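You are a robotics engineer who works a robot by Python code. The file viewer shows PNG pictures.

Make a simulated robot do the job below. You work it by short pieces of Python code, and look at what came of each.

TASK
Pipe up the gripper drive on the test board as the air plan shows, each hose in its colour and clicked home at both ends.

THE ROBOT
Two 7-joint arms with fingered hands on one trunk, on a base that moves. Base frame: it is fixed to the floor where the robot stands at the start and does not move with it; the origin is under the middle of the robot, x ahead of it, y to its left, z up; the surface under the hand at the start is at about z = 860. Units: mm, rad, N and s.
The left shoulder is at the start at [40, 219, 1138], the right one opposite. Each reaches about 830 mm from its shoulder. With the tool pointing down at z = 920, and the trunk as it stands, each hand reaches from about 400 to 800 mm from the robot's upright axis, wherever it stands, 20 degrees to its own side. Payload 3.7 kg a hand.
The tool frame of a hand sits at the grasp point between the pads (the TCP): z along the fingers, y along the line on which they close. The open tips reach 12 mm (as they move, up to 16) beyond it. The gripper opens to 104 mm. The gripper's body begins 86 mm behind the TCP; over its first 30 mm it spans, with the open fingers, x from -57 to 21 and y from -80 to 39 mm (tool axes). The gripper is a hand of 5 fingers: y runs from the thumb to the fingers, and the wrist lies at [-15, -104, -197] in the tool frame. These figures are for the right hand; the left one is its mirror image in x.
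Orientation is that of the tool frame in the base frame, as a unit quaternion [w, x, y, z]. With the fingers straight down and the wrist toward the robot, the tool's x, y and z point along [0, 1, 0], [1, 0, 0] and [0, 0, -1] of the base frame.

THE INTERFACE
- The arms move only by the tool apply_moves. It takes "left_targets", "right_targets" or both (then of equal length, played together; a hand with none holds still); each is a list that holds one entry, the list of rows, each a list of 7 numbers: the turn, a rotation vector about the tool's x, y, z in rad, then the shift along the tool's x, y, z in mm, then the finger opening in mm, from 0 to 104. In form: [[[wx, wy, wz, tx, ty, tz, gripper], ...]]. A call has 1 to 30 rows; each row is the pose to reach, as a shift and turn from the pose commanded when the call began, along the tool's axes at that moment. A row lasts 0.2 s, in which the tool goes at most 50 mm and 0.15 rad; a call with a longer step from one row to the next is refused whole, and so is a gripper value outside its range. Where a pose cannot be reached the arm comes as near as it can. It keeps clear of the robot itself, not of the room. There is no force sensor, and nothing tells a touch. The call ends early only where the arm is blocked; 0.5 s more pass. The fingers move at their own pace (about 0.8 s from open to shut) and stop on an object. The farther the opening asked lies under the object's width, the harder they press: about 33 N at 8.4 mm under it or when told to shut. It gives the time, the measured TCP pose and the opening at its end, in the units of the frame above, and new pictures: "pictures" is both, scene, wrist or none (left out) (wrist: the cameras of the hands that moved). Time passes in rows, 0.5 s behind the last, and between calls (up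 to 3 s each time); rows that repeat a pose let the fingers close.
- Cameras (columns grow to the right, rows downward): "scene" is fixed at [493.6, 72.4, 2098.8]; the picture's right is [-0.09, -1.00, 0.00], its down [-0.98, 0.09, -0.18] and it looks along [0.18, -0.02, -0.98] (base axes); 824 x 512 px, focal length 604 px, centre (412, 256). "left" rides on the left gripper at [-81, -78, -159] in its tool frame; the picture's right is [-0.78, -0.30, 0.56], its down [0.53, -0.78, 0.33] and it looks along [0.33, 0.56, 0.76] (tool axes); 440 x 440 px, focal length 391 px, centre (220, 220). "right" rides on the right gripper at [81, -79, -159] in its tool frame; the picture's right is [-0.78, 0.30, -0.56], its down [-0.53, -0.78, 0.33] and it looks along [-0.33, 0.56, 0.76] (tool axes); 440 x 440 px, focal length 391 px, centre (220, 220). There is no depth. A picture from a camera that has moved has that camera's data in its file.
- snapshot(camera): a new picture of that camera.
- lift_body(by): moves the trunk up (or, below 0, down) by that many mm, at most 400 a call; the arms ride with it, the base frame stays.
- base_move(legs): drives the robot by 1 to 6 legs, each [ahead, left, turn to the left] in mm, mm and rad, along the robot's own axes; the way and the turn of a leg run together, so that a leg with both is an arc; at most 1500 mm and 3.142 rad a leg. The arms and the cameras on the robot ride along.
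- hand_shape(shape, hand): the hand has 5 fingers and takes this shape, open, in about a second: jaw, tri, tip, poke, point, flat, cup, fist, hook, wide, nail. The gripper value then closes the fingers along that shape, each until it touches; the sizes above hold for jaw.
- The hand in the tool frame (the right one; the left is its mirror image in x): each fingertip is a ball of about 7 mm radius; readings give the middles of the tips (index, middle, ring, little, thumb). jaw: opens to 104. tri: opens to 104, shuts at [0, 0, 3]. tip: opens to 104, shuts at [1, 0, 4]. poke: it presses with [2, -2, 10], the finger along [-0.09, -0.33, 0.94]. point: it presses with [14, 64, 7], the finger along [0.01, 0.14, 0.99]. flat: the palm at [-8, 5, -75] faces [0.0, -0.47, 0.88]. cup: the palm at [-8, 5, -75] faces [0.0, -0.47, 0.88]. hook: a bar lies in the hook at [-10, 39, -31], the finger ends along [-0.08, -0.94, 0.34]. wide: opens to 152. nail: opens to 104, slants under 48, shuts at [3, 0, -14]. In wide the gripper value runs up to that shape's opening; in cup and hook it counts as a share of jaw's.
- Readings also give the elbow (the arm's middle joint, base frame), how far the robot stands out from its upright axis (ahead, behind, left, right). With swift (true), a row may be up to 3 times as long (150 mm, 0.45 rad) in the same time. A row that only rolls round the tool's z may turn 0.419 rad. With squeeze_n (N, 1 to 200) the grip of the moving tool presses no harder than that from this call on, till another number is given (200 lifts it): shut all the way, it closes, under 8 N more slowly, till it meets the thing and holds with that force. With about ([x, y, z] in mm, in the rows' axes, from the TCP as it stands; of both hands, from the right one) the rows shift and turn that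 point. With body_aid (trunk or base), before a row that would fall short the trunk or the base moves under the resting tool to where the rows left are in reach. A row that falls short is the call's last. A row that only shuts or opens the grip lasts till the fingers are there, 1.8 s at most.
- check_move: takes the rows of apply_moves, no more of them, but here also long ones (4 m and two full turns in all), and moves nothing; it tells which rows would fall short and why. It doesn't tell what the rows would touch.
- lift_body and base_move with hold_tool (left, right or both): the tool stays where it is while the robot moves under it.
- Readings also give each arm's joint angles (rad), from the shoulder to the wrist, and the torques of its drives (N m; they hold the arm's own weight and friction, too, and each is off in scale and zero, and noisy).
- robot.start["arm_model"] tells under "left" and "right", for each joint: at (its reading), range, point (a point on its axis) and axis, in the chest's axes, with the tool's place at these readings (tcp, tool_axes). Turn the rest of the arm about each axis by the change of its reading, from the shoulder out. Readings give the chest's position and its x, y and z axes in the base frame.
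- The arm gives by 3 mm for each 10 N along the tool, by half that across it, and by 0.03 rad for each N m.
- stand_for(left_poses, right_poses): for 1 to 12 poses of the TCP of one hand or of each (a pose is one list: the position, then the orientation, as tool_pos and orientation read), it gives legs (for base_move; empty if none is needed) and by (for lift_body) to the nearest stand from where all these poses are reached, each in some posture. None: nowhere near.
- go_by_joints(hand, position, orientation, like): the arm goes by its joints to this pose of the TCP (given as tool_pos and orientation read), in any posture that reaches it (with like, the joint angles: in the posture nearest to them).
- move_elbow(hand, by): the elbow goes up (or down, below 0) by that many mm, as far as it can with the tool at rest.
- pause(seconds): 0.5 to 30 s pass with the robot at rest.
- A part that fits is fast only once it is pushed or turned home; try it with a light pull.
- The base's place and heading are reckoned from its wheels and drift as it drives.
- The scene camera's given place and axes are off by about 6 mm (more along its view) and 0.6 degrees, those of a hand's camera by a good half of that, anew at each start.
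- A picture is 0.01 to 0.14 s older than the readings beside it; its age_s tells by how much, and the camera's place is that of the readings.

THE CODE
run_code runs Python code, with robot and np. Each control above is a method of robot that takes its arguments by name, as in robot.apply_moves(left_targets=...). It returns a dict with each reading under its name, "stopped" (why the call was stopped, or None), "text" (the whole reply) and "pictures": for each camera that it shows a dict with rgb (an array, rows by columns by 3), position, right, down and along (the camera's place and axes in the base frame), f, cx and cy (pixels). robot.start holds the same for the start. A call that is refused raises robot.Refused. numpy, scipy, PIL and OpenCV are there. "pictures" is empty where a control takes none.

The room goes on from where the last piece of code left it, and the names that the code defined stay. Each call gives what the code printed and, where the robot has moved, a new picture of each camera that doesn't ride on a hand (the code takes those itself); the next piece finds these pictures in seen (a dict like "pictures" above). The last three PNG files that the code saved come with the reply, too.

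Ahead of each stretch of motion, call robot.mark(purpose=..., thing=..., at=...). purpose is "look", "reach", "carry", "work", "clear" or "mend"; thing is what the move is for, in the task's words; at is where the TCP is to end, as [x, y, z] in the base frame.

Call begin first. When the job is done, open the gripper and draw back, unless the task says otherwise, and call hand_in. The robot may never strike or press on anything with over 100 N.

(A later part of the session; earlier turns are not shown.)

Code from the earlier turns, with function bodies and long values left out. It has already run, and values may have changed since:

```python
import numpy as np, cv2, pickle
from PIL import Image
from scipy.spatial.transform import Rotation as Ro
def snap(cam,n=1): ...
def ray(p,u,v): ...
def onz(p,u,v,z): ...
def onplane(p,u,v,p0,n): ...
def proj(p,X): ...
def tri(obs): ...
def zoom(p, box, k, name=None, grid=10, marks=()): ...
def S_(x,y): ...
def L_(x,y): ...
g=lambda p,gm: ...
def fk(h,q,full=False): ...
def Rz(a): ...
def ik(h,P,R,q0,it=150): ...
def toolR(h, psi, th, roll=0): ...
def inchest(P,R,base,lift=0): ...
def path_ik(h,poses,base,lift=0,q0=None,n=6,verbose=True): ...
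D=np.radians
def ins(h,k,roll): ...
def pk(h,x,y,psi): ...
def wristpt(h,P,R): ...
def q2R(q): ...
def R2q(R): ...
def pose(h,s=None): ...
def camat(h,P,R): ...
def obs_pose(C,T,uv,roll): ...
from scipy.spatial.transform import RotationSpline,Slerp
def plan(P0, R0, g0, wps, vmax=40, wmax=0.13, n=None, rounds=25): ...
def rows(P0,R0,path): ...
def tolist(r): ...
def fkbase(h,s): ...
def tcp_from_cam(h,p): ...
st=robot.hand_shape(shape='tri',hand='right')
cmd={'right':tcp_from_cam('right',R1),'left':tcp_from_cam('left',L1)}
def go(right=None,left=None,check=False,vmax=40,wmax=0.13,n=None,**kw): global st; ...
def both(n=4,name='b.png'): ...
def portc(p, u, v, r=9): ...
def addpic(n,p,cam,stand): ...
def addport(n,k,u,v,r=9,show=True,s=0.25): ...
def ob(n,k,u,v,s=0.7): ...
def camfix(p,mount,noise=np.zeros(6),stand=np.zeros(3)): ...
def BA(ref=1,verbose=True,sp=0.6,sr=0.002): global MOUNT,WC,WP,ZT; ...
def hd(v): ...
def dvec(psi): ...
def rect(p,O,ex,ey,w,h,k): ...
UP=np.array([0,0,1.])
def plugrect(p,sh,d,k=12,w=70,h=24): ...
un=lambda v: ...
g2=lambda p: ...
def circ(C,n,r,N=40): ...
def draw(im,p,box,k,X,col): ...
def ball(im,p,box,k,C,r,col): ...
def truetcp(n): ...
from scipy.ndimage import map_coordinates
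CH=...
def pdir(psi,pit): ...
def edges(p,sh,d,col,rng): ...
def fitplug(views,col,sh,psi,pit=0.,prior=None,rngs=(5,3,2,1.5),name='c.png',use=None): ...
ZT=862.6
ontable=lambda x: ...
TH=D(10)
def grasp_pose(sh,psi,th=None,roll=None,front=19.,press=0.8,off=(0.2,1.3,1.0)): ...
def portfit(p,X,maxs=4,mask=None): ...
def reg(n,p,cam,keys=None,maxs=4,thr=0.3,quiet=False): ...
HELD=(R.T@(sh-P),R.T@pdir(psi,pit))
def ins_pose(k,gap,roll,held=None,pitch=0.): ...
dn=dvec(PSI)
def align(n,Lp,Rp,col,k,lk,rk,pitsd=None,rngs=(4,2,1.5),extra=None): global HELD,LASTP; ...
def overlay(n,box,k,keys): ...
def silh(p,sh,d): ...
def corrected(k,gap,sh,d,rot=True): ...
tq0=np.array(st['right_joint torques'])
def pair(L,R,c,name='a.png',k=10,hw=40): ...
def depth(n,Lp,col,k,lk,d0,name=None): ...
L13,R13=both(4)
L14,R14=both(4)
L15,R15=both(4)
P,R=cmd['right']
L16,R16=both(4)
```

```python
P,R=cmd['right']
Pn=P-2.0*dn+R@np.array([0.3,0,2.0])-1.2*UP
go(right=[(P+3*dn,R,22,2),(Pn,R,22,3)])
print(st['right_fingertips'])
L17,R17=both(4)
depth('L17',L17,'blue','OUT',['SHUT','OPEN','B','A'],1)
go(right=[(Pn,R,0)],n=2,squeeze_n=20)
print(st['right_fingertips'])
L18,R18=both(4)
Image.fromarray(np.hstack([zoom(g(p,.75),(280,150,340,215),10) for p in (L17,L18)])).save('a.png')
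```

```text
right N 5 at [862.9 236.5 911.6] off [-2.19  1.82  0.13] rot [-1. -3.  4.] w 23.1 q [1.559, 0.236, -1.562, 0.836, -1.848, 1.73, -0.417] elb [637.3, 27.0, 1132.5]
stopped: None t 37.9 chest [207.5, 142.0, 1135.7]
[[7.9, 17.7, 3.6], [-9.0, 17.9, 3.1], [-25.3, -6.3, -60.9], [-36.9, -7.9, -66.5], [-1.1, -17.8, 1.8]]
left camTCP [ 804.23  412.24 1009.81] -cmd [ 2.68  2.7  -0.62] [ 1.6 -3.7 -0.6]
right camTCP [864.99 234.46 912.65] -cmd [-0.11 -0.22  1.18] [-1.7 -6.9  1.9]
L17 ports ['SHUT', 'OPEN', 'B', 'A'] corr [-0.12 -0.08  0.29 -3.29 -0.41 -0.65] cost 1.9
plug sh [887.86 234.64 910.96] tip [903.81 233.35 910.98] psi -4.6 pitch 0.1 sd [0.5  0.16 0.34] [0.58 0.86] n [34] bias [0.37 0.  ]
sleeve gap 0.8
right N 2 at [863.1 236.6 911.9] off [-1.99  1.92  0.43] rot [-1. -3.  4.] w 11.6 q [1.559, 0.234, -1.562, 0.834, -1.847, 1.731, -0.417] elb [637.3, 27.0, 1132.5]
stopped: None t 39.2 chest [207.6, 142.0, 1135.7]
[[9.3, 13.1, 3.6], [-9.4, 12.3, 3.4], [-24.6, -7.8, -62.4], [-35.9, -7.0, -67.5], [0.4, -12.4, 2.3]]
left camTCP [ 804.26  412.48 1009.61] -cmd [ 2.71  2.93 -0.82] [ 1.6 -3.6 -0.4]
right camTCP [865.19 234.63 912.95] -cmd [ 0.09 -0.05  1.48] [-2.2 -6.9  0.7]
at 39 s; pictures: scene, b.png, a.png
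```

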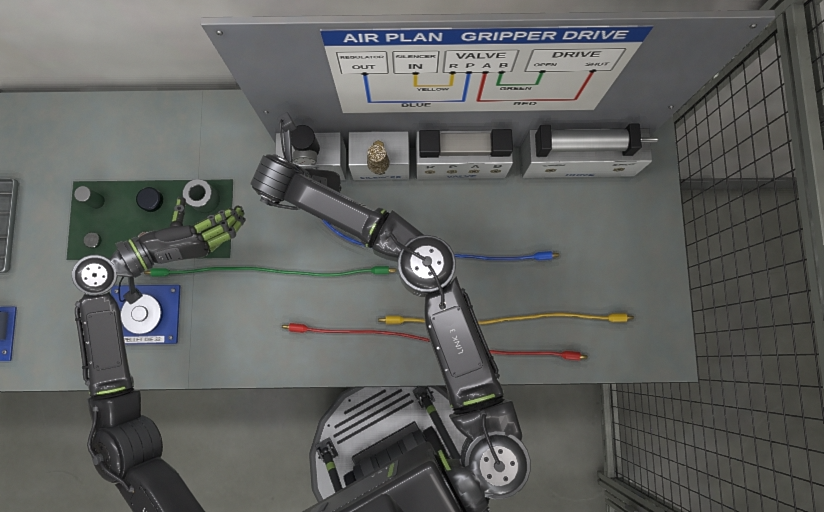

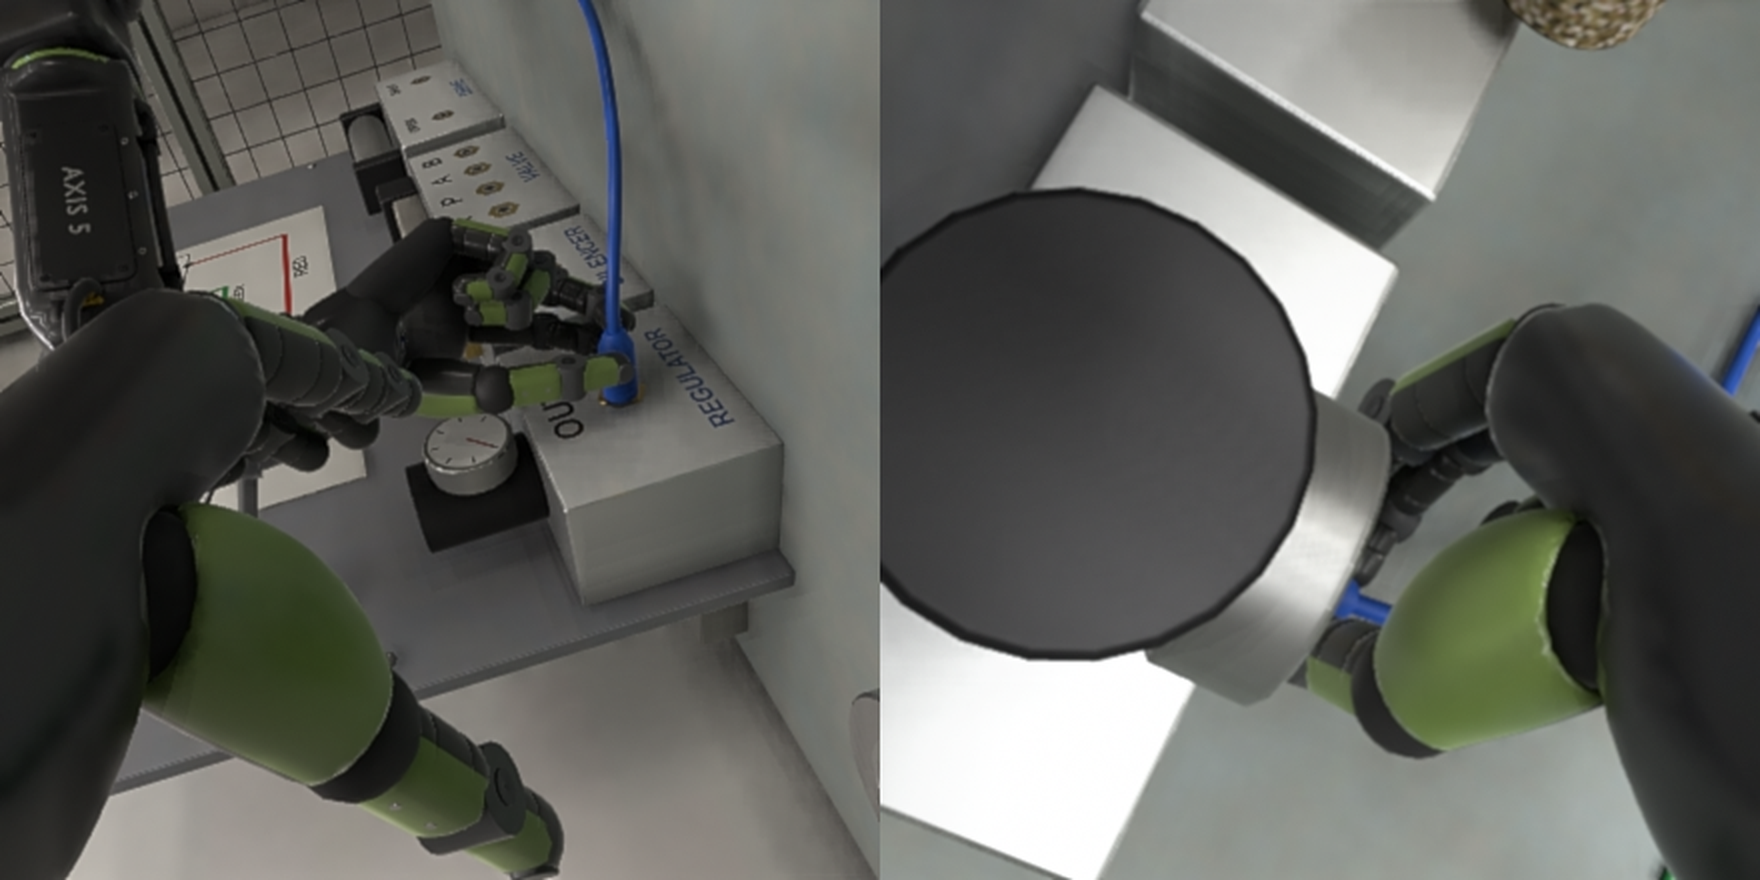

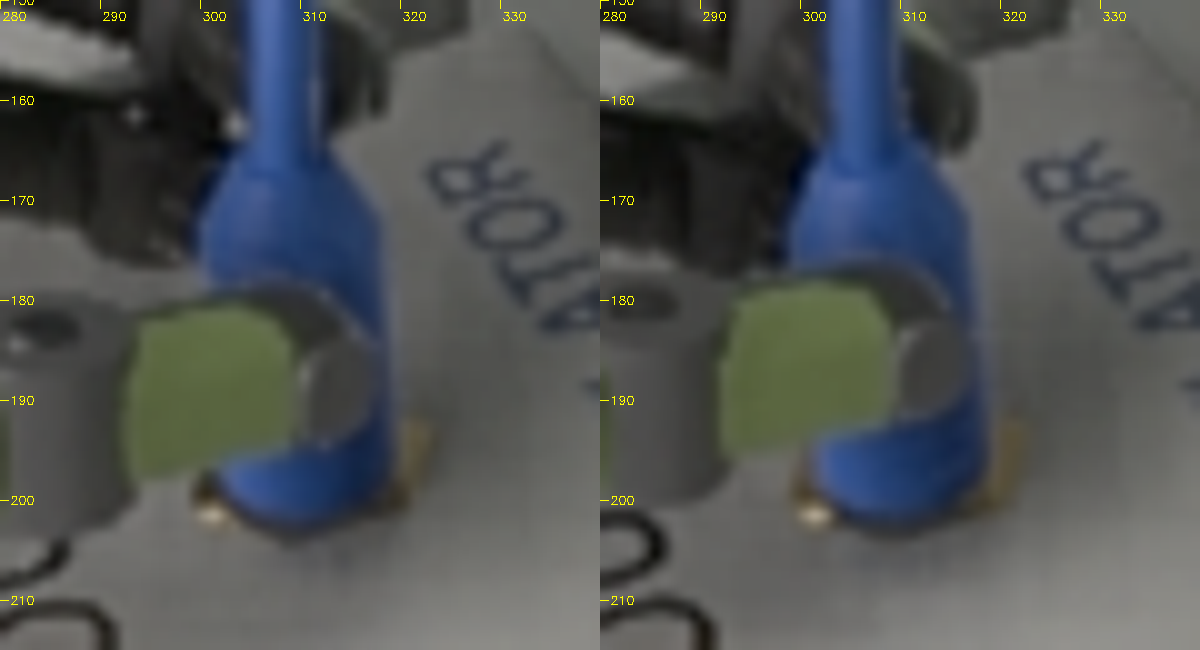

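```python
depth('L18',L18,'blue','OUT',['SHUT','OPEN','B','A','P'],1)
P,R=cmd['right']
go(right=[(P+13*dn,R,0,3)])
print(st['right_fingertips'],np.array(st['right_joint torques'])-tq0)
L19,R19=both(4)
depth('L19',L19,'blue','OUT',['SHUT','OPEN','B','A','P'],1)
def rview(n,k,w=70,h=50,sc=12):
    p=WC[n];v=WP[k]-p['position'];ey=un(np.cross(dn,v));ey*=-np.sign(ey[2]);im=rect(g(p,.75),WP[k]-15*dn,dn,ey,w,h,sc).copy();cv2.line(im,(int((w/2+15)*sc),0),(int((w/2+15)*sc),h*sc),(255,0,0),1);return im
Image.fromarray(np.vstack([np.hstack([rview(n,'OUT',h=36) for n in r]) for r in (('L13','L16'),('L18','L19'))])).save('a.png')
```

```text
L18 ports ['SHUT', 'OPEN', 'B', 'A', 'P'] corr [-0.2  -0.14  0.31 -3.24 -0.41 -0.53] cost 1.9
plug sh [887.57 234.66 911.47] tip [903.52 233.37 911.41] psi -4.6 pitch -0.2 sd [0.51 0.16 0.27] [0.57 0.78] n [33] bias [0.47 0.  ]
sleeve gap 1.1
right N 6 at [866.5 236.3 913.5] off [-11.55   2.68   2.03] rot [-4. 12.  2.] w 12.4 q [1.559, 0.195, -1.566, 0.733, -1.841, 1.723, -0.483] elb [632.4, 37.0, 1132.2]
stopped: None t 40.7 chest [203.1, 140.8, 1135.4]
[[7.6, 13.1, 4.3], [-10.4, 11.6, 2.8], [-24.7, -4.4, -65.2], [-37.3, -6.1, -69.9], [-1.5, -12.3, 2.3]] [ 5.32  5.   -1.91 -4.4  -4.06 -3.57  0.48]
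left camTCP [ 802.04  412.8  1010.82] -cmd [0.49 3.26 0.39] [ 1.1 -7.6  0.5]
right camTCP [867.59 235.13 914.36] -cmd [-10.46   1.51   2.89] [-4.   8.6  3.7]
L19 ports ['SHUT', 'OPEN', 'B', 'A', 'P'] corr [-0.21 -0.07  0.2  -2.96 -0.12 -1.9 ] cost 2.1
plug sh [887.61 234.66 911.69] tip [903.56 233.36 911.57] psi -4.6 pitch -0.4 sd [0.41 0.16 0.27] [0.58 0.77] n [30] bias [0.77 0.  ]
sleeve gap 1.0
at 41 s; pictures: scene, b.png, a.png
```

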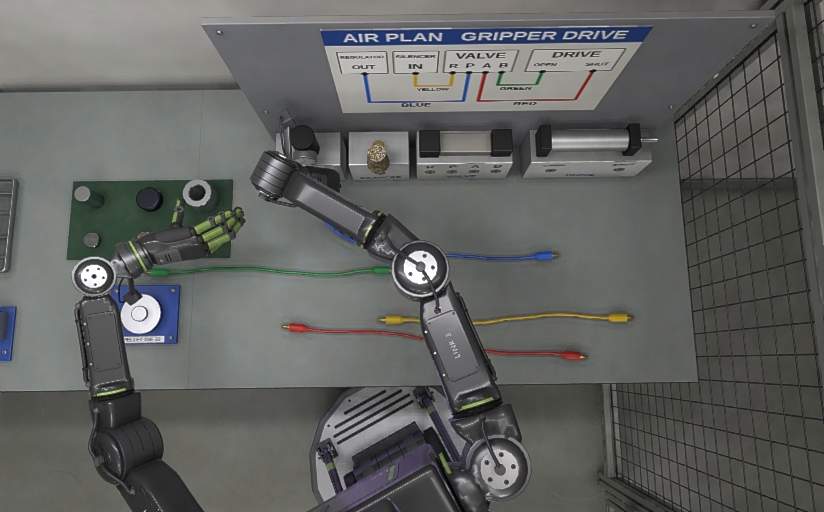

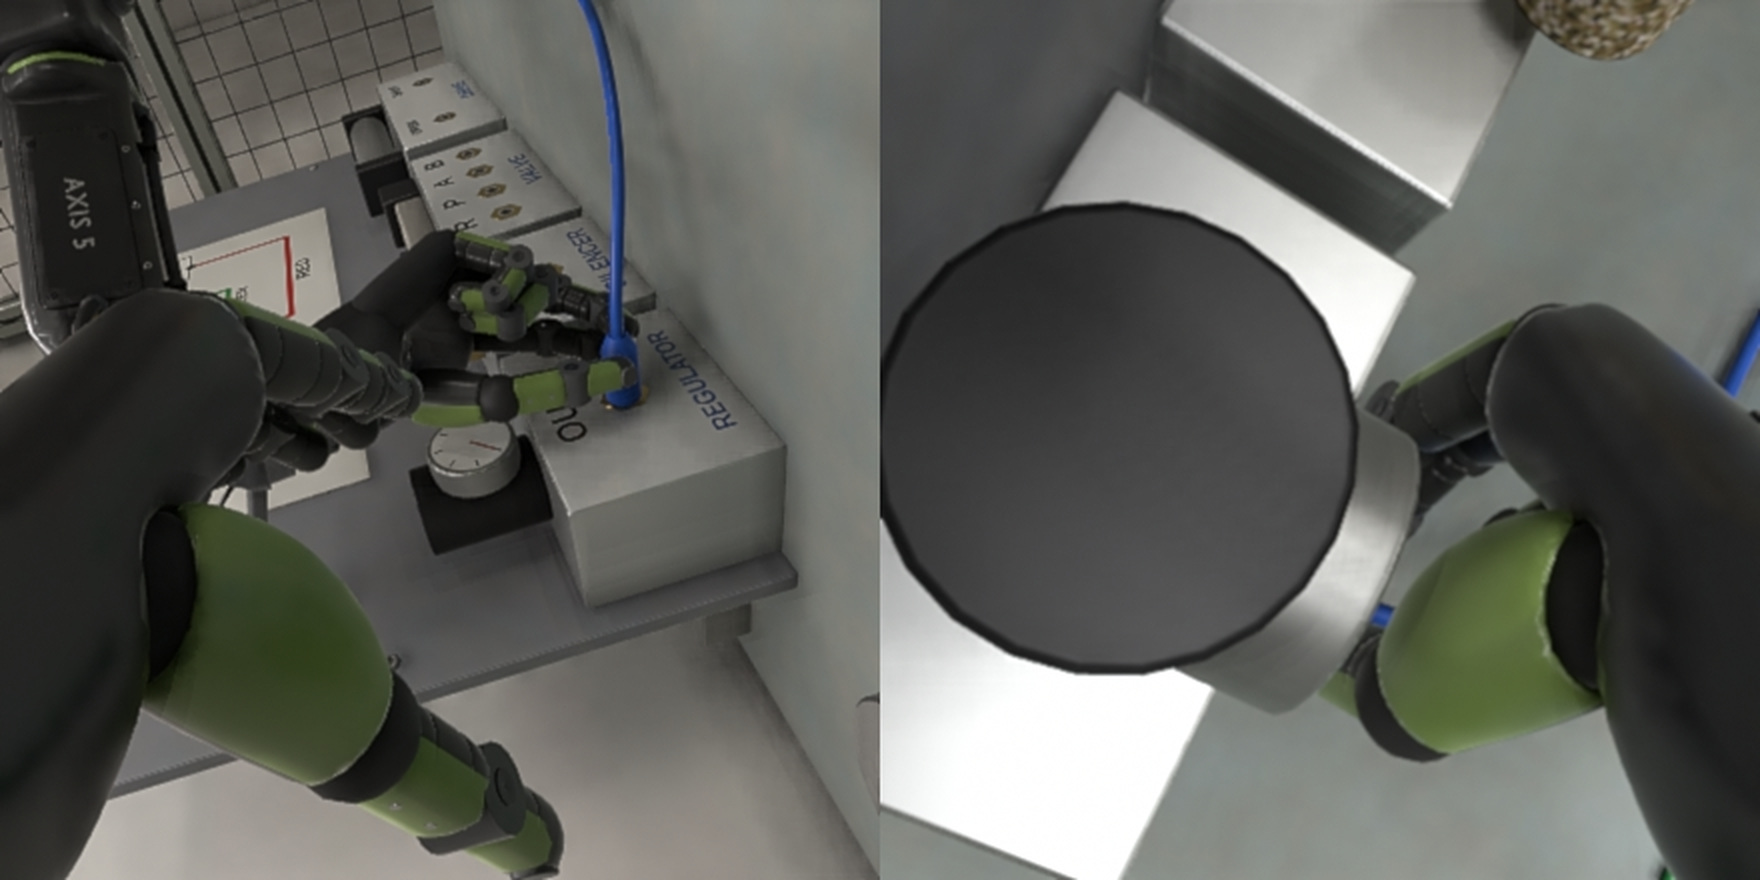

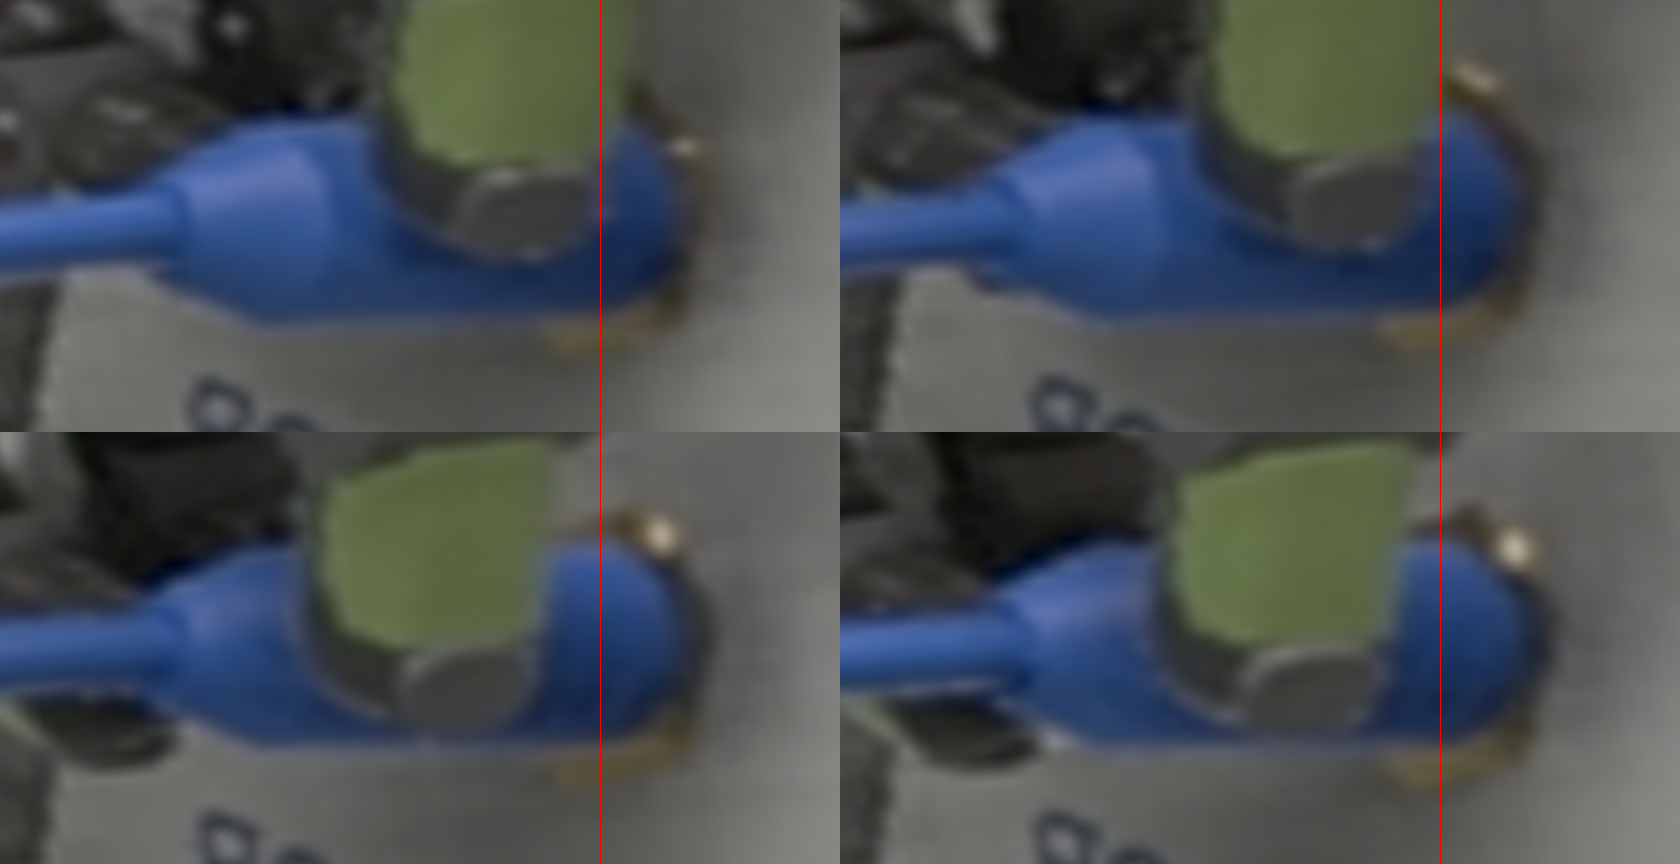

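```python
def scenecam():
    s=snap('scene',5);return dict(WC['S'],rgb=s['rgb'])
def scene_plug(col,ush,vsh,psi,s=None,name='c.png'):
    s=s or scenecam();return fitplug([s],col,onz(s,ush,vsh,ZT+8),D(psi),prior=ontable,rngs=(2.5,2,1.5),name=name)
sc=scenecam();zoom(sc,(420,220,600,300),8,'a.png')
sh,psi,_=scene_plug('blue',554,255.5,-88,sc)
Pg,Rg=grasp_pose(sh,psi,front=20.5)
P,R=cmd['right']
Pa=P-13*dn;Pb=Pa-18*dn-R[:,2]*35
Rm=toolR('right',D(-45),TH,D(8))
wp=[(Pa,R,0,5),(Pa,R,26,1),(Pb,R,32,20),(np.array([775,30,965.]),Rm,32),(Pg+[0,0,45],Rg,32)]
go(right=wp+[(Pg,Rg,30)],check=True,vmax=45)
path_ik('right',[w[:2] for w in wp[2:]]+[(Pg,Rg)],(205,140,.407),0,q0=st['right_joint angles']);
```

```text
plug sh [ 680.41 -238.63  870.6 ] tip [ 680.03 -254.63  870.6 ] psi -91.4 pitch -0.0 sd [0.17 0.33 0.05] [0.64 0.11] n [62] bias [0.14 0.14]
20 every row is in reach
right fingertips at the last pose, as now bent (base frame): [[667.0, -227.0, 872.0], [668.0, -210.0, 870.0], [689.0, -183.0, 933.0], [692.0, -171.0, 936.0], [692.0, -218.0, 871.0]]
right [840. 224. 943.] err 0 0.00 q [ 1.75  0.3  -1.88  1.03 -1.53  1.64 -0.31] elb [ 639.    4. 1188.] wr [ 791.  253. 1160.]
right [775.  30. 965.] err 0 0.00 q [ 1.95  0.66 -2.1   1.39 -1.24  1.88  0.3 ] elb [ 627. -115. 1225.] wr [ 795.  119. 1169.]
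right [ 681. -219.  918.] err 9 0.04 q [ 2.03  1.29 -2.29  1.42 -1.19  1.99  0.57] elb [ 537. -284. 1171.] wr [ 800. -173. 1102.]
right [ 681. -219.  873.] err 1 0.01 q [ 1.63  1.31 -1.92  1.39 -1.29  1.99  0.57] elb [ 540. -284. 1137.] wr [ 800. -173. 1057.]
at 41 s; pictures: scene, a.png, c.png
```

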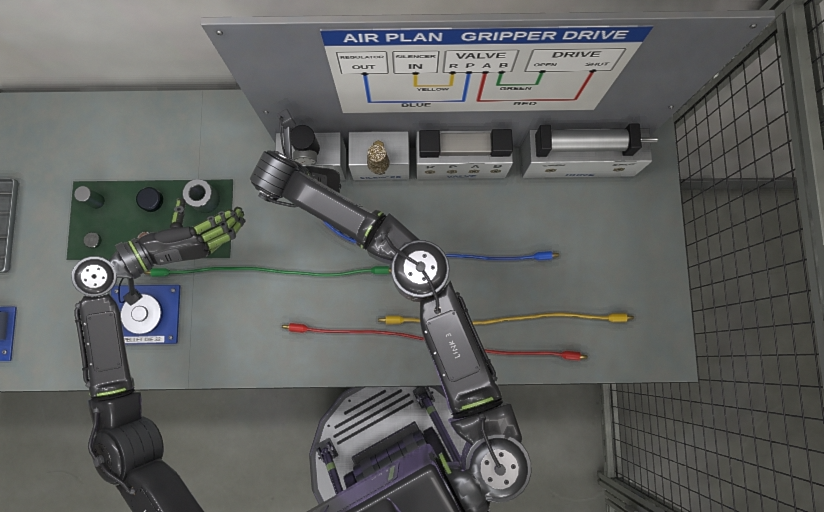

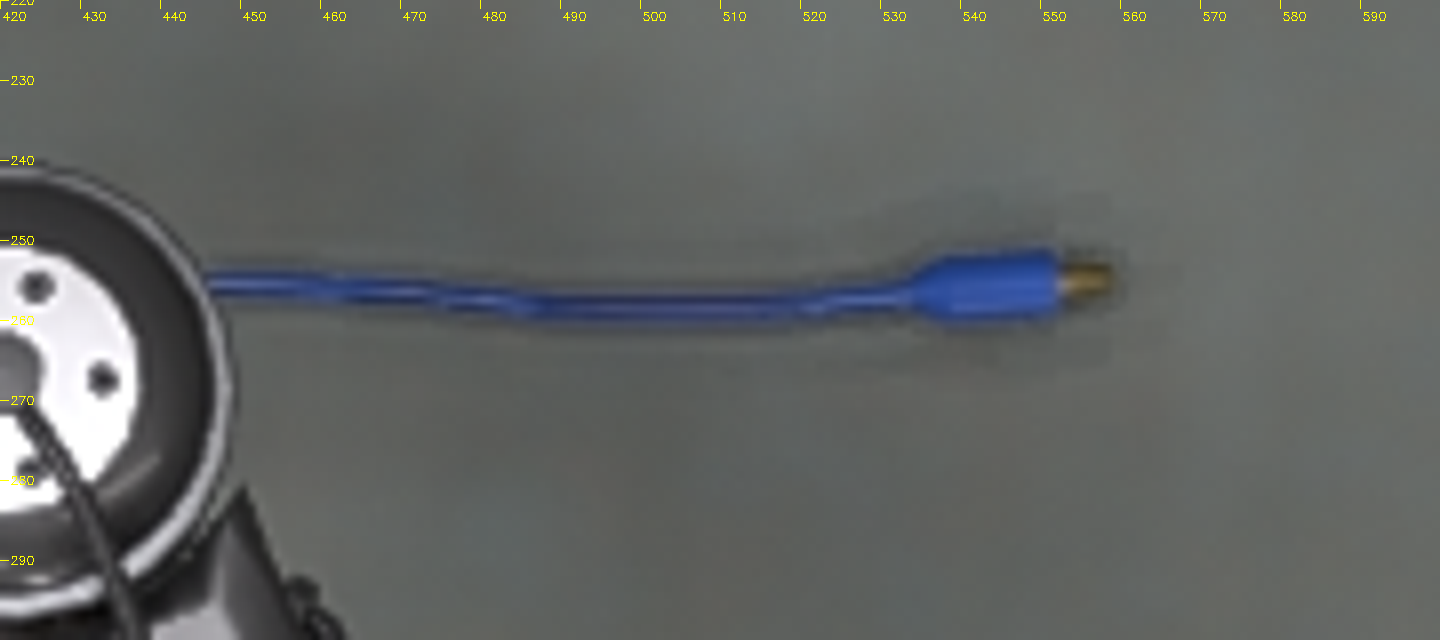

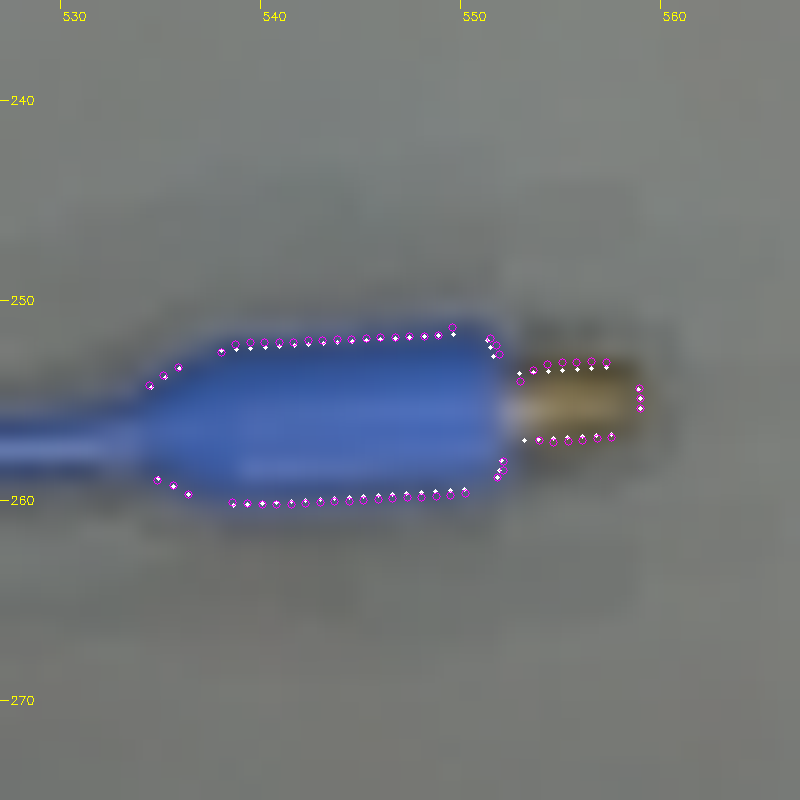

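```python
def plan(P0,R0,g0,wps,vmax=40,wmax=0.13,n=None):
    Ps=[np.array(P0,float)]+[np.array(w[0],float) for w in wps];Rs=[R0]+[w[1] for w in wps];gs=[g0]+[w[2] for w in wps]
    t=[0]
    for i,w in enumerate(wps):
        v=w[3] if len(w)>3 and w[3] else vmax
        t.append(t[-1]+max(np.linalg.norm(Ps[i+1]-Ps[i])/v,Ro.from_matrix(Rs[i].T@Rs[i+1]).magnitude()/wmax,w[4] if len(w)>4 else 1e-3))
    T=t[-1];N=n or max(2,int(np.ceil(T+1.5)));sp=np.ones(N)
    if N>=4: sp[0]=0.5;sp[-1]=0.35;sp[-2]=0.75
    s=np.cumsum(sp)/sp.sum()*T;s[-1]=T;sl=Slerp(t,Ro.from_matrix(Rs));out=[]
    for u in s:
        w=max(0,min(0.7,u,T-u));us=np.clip(u+np.linspace(-w,w,7),0,T)
        P=np.array([np.interp(us,t,[p[j] for p in Ps]).mean() for j in range(3)])
        out.append((P,sl(us).mean().as_matrix(),float(np.interp(u,t,gs))))
    return out
robot.mark(purpose="clear",thing="blue hose, plug in OUT",at=[float(v) for v in Pa])
go(right=[(Pa+dn,R,0,6),(Pa,R,28,None,1.5)])
Pb=Pa-25*dn-R[:,2]*35
robot.mark(purpose="reach",thing="blue hose, right plug",at=[float(v) for v in Pg+[0,0,22]])
go(right=[(Pa-5*dn-R[:,2]*16,R,32,16),(Pb,R,32,25),(np.array([745,20,960.]),Rm,34),(Pg+[3,15,50],Rg,34),(Pg+[0,0,22],Rg,34,20)],vmax=45)
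print(st['right_fingertips'])
L20,R20=both(5)
```

```text
right N 5 at [863.6 233.7 912.4] off [-1.49 -0.98  0.93] rot [-3. -5.  1.] w 28.4 q [1.559, 0.239, -1.564, 0.843, -1.847, 1.73, -0.415] elb [638.5, 27.9, 1132.2]
stopped: None t 42.9 chest [208.2, 141.9, 1136.3]
right N 18 at [ 679.6 -218.4  896.4] off [-1.34  1.05  1.66] rot [-3. -2.  4.] w 33.8 q [1.941, 1.297, -2.238, 1.429, -1.215, 1.981, 0.571] elb [536.4, -283.9, 1166.2]
stopped: None t 47.5 chest [207.6, 139.8, 1138.2]
[[7.9, 24.1, 4.2], [-8.5, 23.6, 3.7], [-25.5, -7.3, -54.6], [-36.9, -8.1, -62.1], [0.3, -24.1, 3.3]]
left camTCP [ 804.2   410.42 1010.38] -cmd [ 2.65  0.88 -0.05] [ 1.3 -3.8 -0.1]
right camTCP [ 679.03 -219.75  896.35] -cmd [-1.91 -0.31  1.62] [-3.8 -3.6  6.1]
at 48 s; pictures: scene, b.png
```

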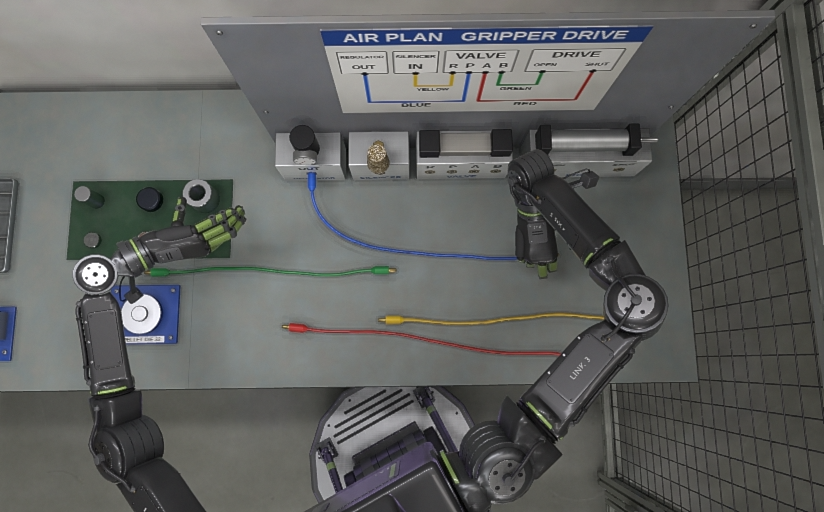

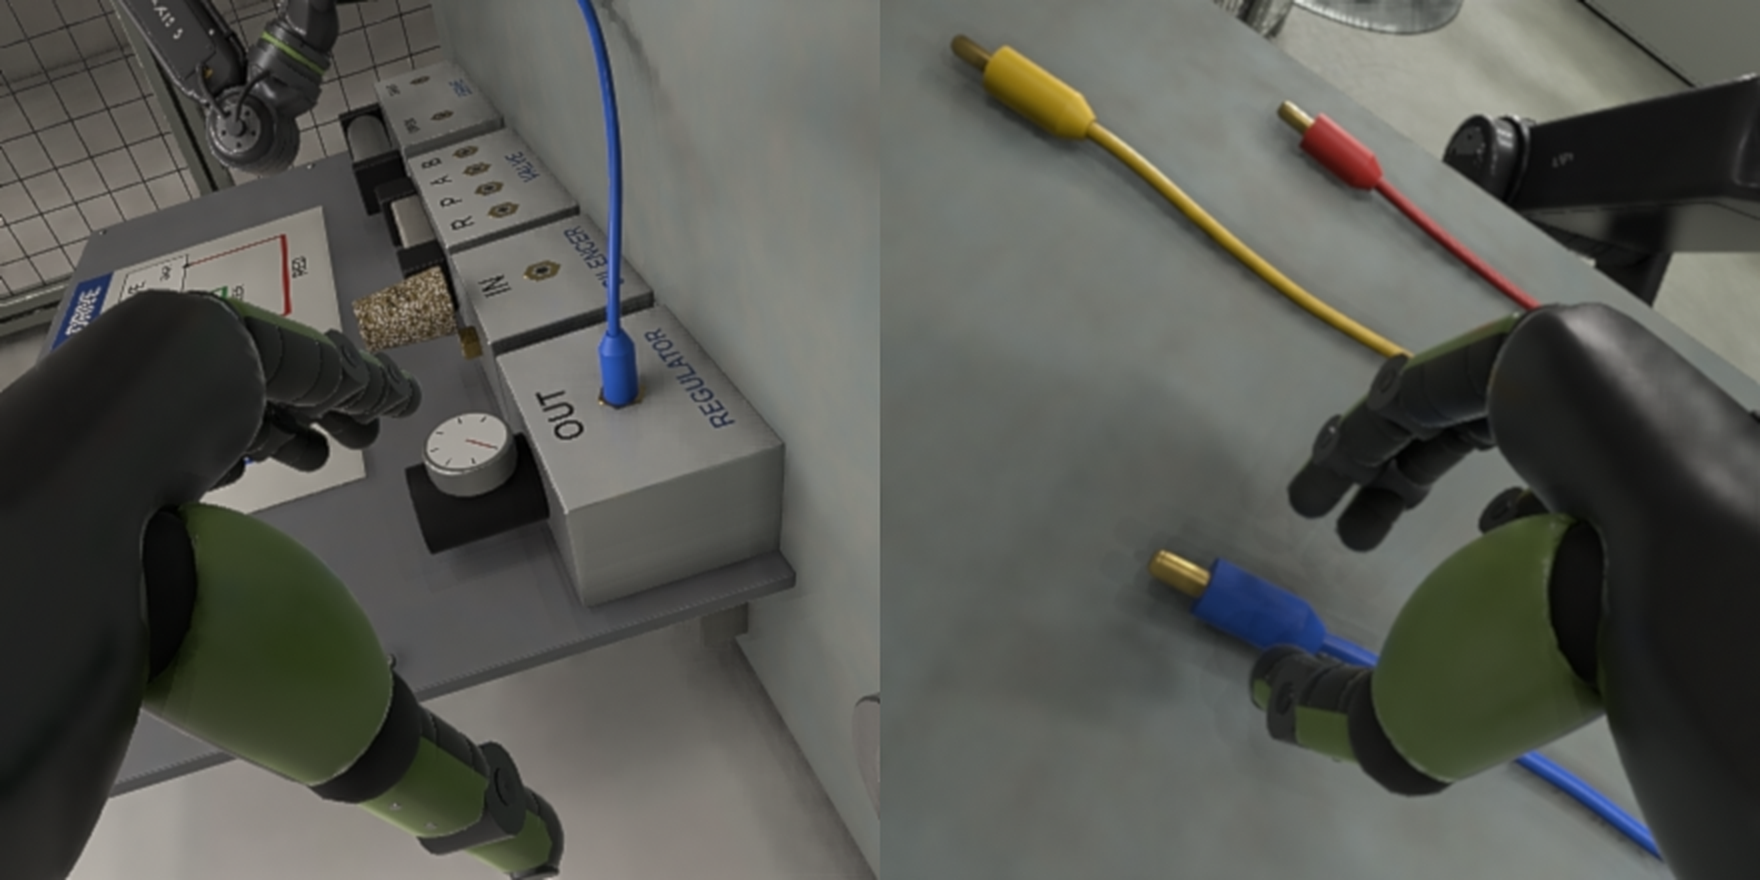

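```python
def own(p):
    # right camera placed by the mean of the readings; gives camera, TCP, tool axes
    P1,R1=tcp_from_cam('right',p);P2,R2=pose('right');P=(P1+P2)/2;R=Ro.from_matrix([R1,R2]).mean().as_matrix()
    return dict(camfix(camat('right',P,R),MOUNT['right']),rgb=p['rgb']),P,R
def final_grasp(p,col,sh0,psi0,front=20.5,press=0.9,**kw):
    c,P,R=own(p);sh,psi,_=fitplug([c],col,sh0,psi0,prior=ontable,rngs=(8,4,2,1.5))
    Pt,Rt=grasp_pose(sh,psi,front=front,press=press,off=(0,0,0),**kw);Pc,Rc=cmd['right']
    off=P-Pc;off[2]=0.5*off[2]+0.6;print('off',off,'move',Pt-off-Pc)
    return Pt-off,Rt@R.T@Rc
Pg,Rg=final_grasp(R20,'blue',onz(own(R20)[0],(1205-880)/2,587/2,ZT+8),psi)
def grab(Pg,Rg,w=27):
    robot.mark(purpose="reach",thing=THING,at=[float(v) for v in Pg])
    go(right=[(Pg+[0,0,7],Rg,w+2,10),(Pg,Rg,w,4)]);print(st['right_fingertips'])
    go(right=[(Pg,Rg,0)],n=2,squeeze_n=10);print(st['right_fingertips'])
```

```text
plug sh [ 680.18 -240.14  870.6 ] tip [ 679.72 -256.13  870.6 ] psi -91.6 pitch -0.0 sd [0.05 0.1  0.05] [0.21 0.11] n [57] bias [0.53 0.67]
off [-1.63  0.37  1.42] move [  1.69  -0.57 -22.52]
at 48 s; pictures: c.png
```

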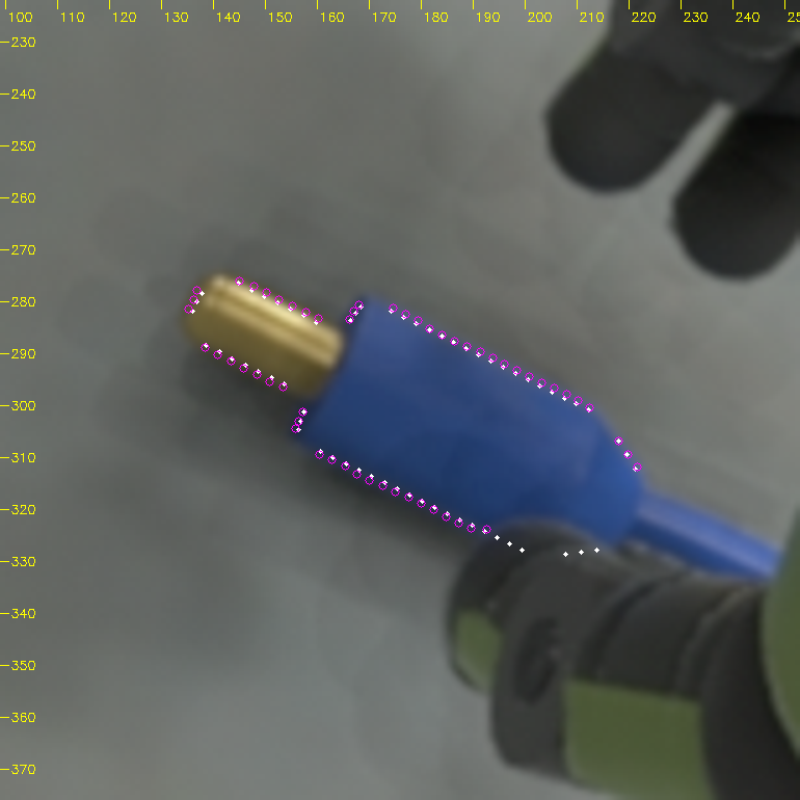

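```python
c,P,R=own(R20)
Image.fromarray(np.vstack([plugrect(c,np.array([680.18,-240.14,870.6]),dvec(D(-91.6))),plugrect(WC['R9'],np.array([826.01,240.57,913.36]),pdir(D(-4.2),D(1)))])).save('a.png')
THING="blue hose, right plug"
grab(Pg,Rg)
R21=snap('right',4);zoom(R21,(130,220,280,370),6,'c.png')
```

```text
right N 5 at [ 682.9 -220.4  874.1] off [ 0.27 -0.38  1.88] rot [ 1. -0. -1.] w 27.0 q [1.932, 1.262, -2.316, 1.389, -1.18, 1.908, 0.539] elb [544.4, -277.3, 1162.7]
stopped: None t 48.7 chest [207.6, 138.5, 1135.8]
[[8.2, 21.4, 3.6], [-8.9, 20.9, 3.5], [-25.5, -6.9, -55.7], [-36.9, -8.1, -62.1], [0.0, -21.2, 3.0]]
right N 2 at [ 682.9 -220.4  874.2] off [ 0.27 -0.38  1.98] rot [ 1. -0. -1.] w 16.0 q [1.932, 1.262, -2.316, 1.389, -1.182, 1.908, 0.539] elb [544.4, -277.3, 1162.7]
stopped: None t 50.0 chest [207.6, 138.6, 1135.7]
[[8.3, 13.2, 2.8], [-8.9, 11.4, 2.7], [-24.7, -7.4, -60.7], [-36.3, -7.9, -66.4], [0.5, -13.2, 1.9]]
at 50 s; pictures: scene, a.png, c.png
```

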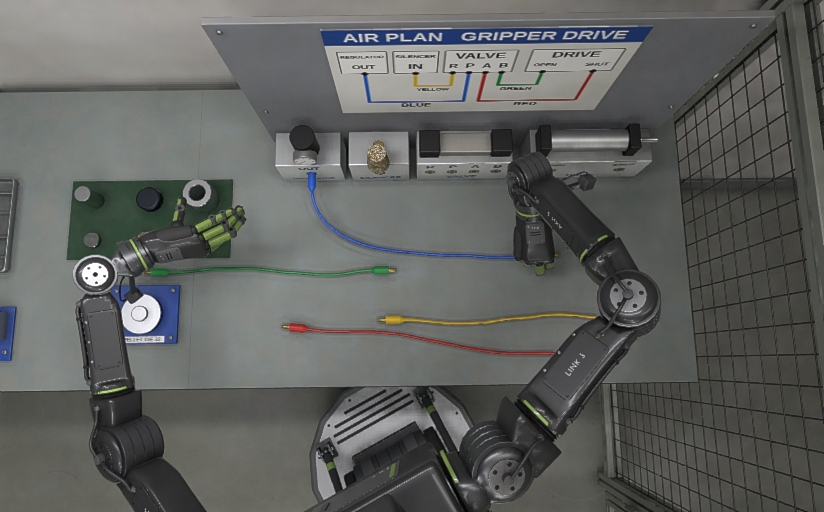

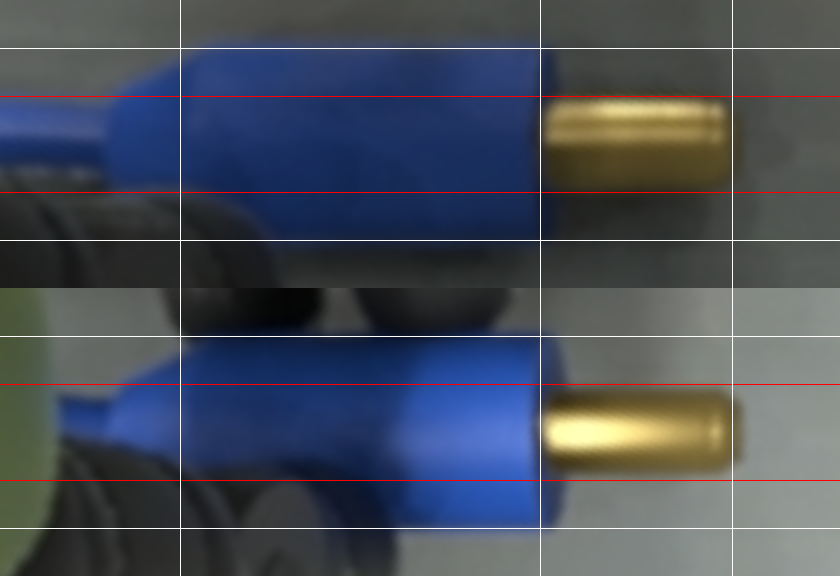

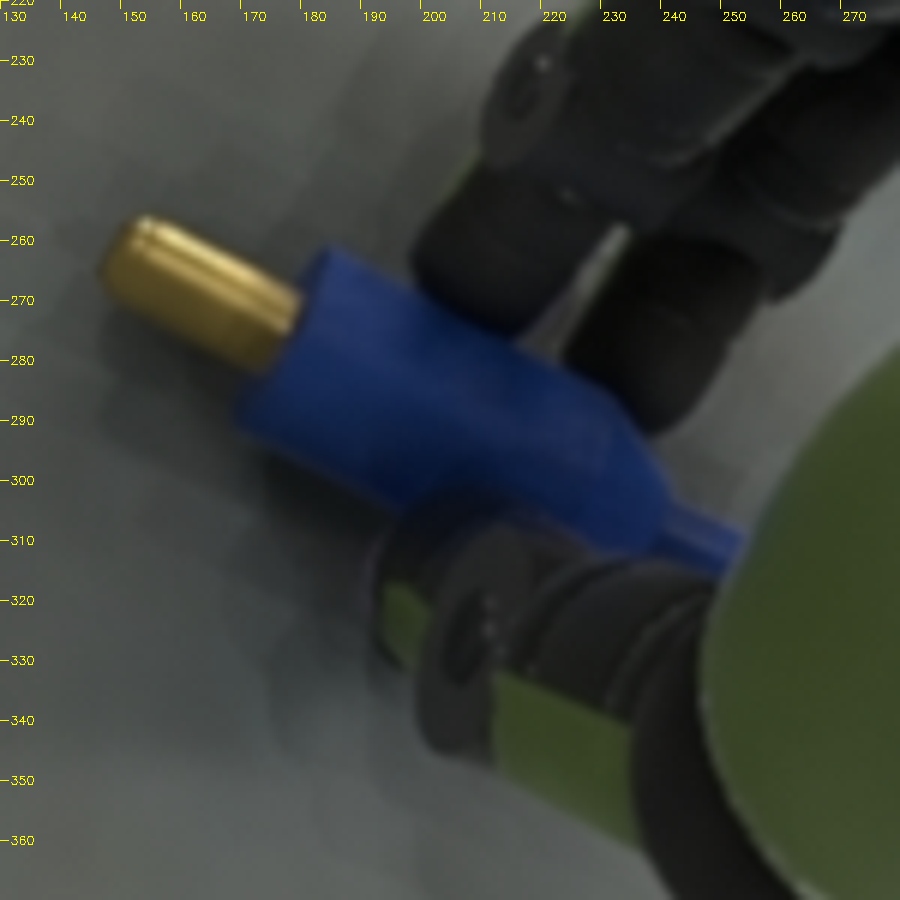

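```python
sc=scenecam();l20=reg('L20',L20,'left',['IN','R','P','A','B','OPEN','SHUT'],quiet=True)
def cmap(p,col): f=p['rgb'].astype(float);return (f@CH[col])/np.sqrt(f.mean(2)+15)*10
m=cmap(l20,'blue');ms=cmap(sc,'blue')
for v in range(160,0,-15):
    w=np.clip(m[v,280:320]-20,0,None);u=280.5+(w*np.arange(40)).sum()/w.sum();o,d=ray(l20,u,v+.5)
    t=np.arange(250,520,.5);X=o+t[:,None]*d;uv=proj(sc,X)-.5;s=np.clip(map_coordinates(ms,[uv[:,1],uv[:,0]],order=1)-25,0,None)*(X[:,2]>855)
    if s.sum()>0: print(v,(X*s[:,None]).sum(0)/s.sum())
print([onz(sc,u,v,ZT+8).round() for u,v in [(386,320),(402,320),(388,270),(372,270),(330,274),(290,272)]])
```

```text
L20 ports ['IN', 'R', 'P', 'A', 'B', 'OPEN', 'SHUT'] corr [ 0.08  0.13 -0.06 -1.43  0.23 -0.33] cost 0.8
160 [846.83 236.41 911.29]
145 [832.81 235.14 908.82]
130 [820.08 232.29 906.05]
115 [808.55 228.03 902.27]
100 [797.74 222.15 898.53]
85 [787.44 214.73 894.78]
70 [777.48 205.76 890.96]
55 [767.74 194.86 887.19]
40 [758.16 181.49 883.3 ]
25 [748.81 164.44 878.75]
10 [739.23 143.23 874.19]
[array([581., 111., 871.]), array([578.,  79., 871.]), array([682.,  98., 871.]), array([685., 131., 871.]), array([685., 217., 871.]), array([697., 299., 871.])]
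at 50 s; pictures: none, as the robot has not moved
```

```python
def held_from_table(p,col):
    global HELD
    c,P,R=own(p);d=R@np.array([np.cos(TH),0,np.sin(TH)]);psi=np.arctan2(d[1],d[0]);s0=P+20.5*d;s0[2]=ZT+8
    sh,psi,pit=fitplug([c],col,s0,psi,prior=ontable,rngs=(4,2,1.5),name=None);HELD=(R.T@(sh-P),R.T@pdir(psi,pit));print('held',*HELD)
held_from_table(R21,'blue')
P,R=cmd['right'];P1,R1_=ins_pose('P',40,10);P1=P1-[0,1,1.2]
robot.mark(purpose="carry",thing="blue hose, right plug to valve P",at=[float(v) for v in P1])
wp=[(P+[0,0,14],R,0,9),(np.array([745,-150,897.]),toolR('right',D(-48),TH,D(3)),0),(P1,R1_,0)]
go(right=wp,vmax=25,wmax=0.11)
print(st['right_fingertips'])
L22,R22=both(6)
```

```text
plug sh [ 681.72 -241.46  870.6 ] tip [ 680.77 -257.43  870.6 ] psi -93.4 pitch 0.0 sd [0.05 0.09 0.05] [0.24 0.11] n [52] bias [0.69 0.66]
held [20.29 -0.16  7.67] [0.98 0.03 0.17]
right N 18 at [787.2 -43.9 915.7] off [-0.94  2.55  1.44] rot [ 4. -2. -1.] w 13.6 q [2.021, 0.986, -2.217, 1.773, -1.703, 1.646, -0.318] elb [590.0, -212.2, 1207.3]
stopped: None t 54.3 chest [208.0, 139.8, 1134.9]
[[9.1, 11.9, 3.8], [-8.9, 11.4, 2.7], [-24.5, -4.9, -64.9], [-37.2, -6.2, -69.3], [0.5, -13.2, 1.9]]
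left camTCP [ 804.3   410.32 1010.38] -cmd [ 2.75  0.78 -0.05] [ 1.2 -3.8 -0.1]
right camTCP [787.42 -45.61 915.  ] -cmd [-0.71  0.85  0.74] [ 3.7 -3.5 -0.2]
at 54 s; pictures: scene, b.png
```

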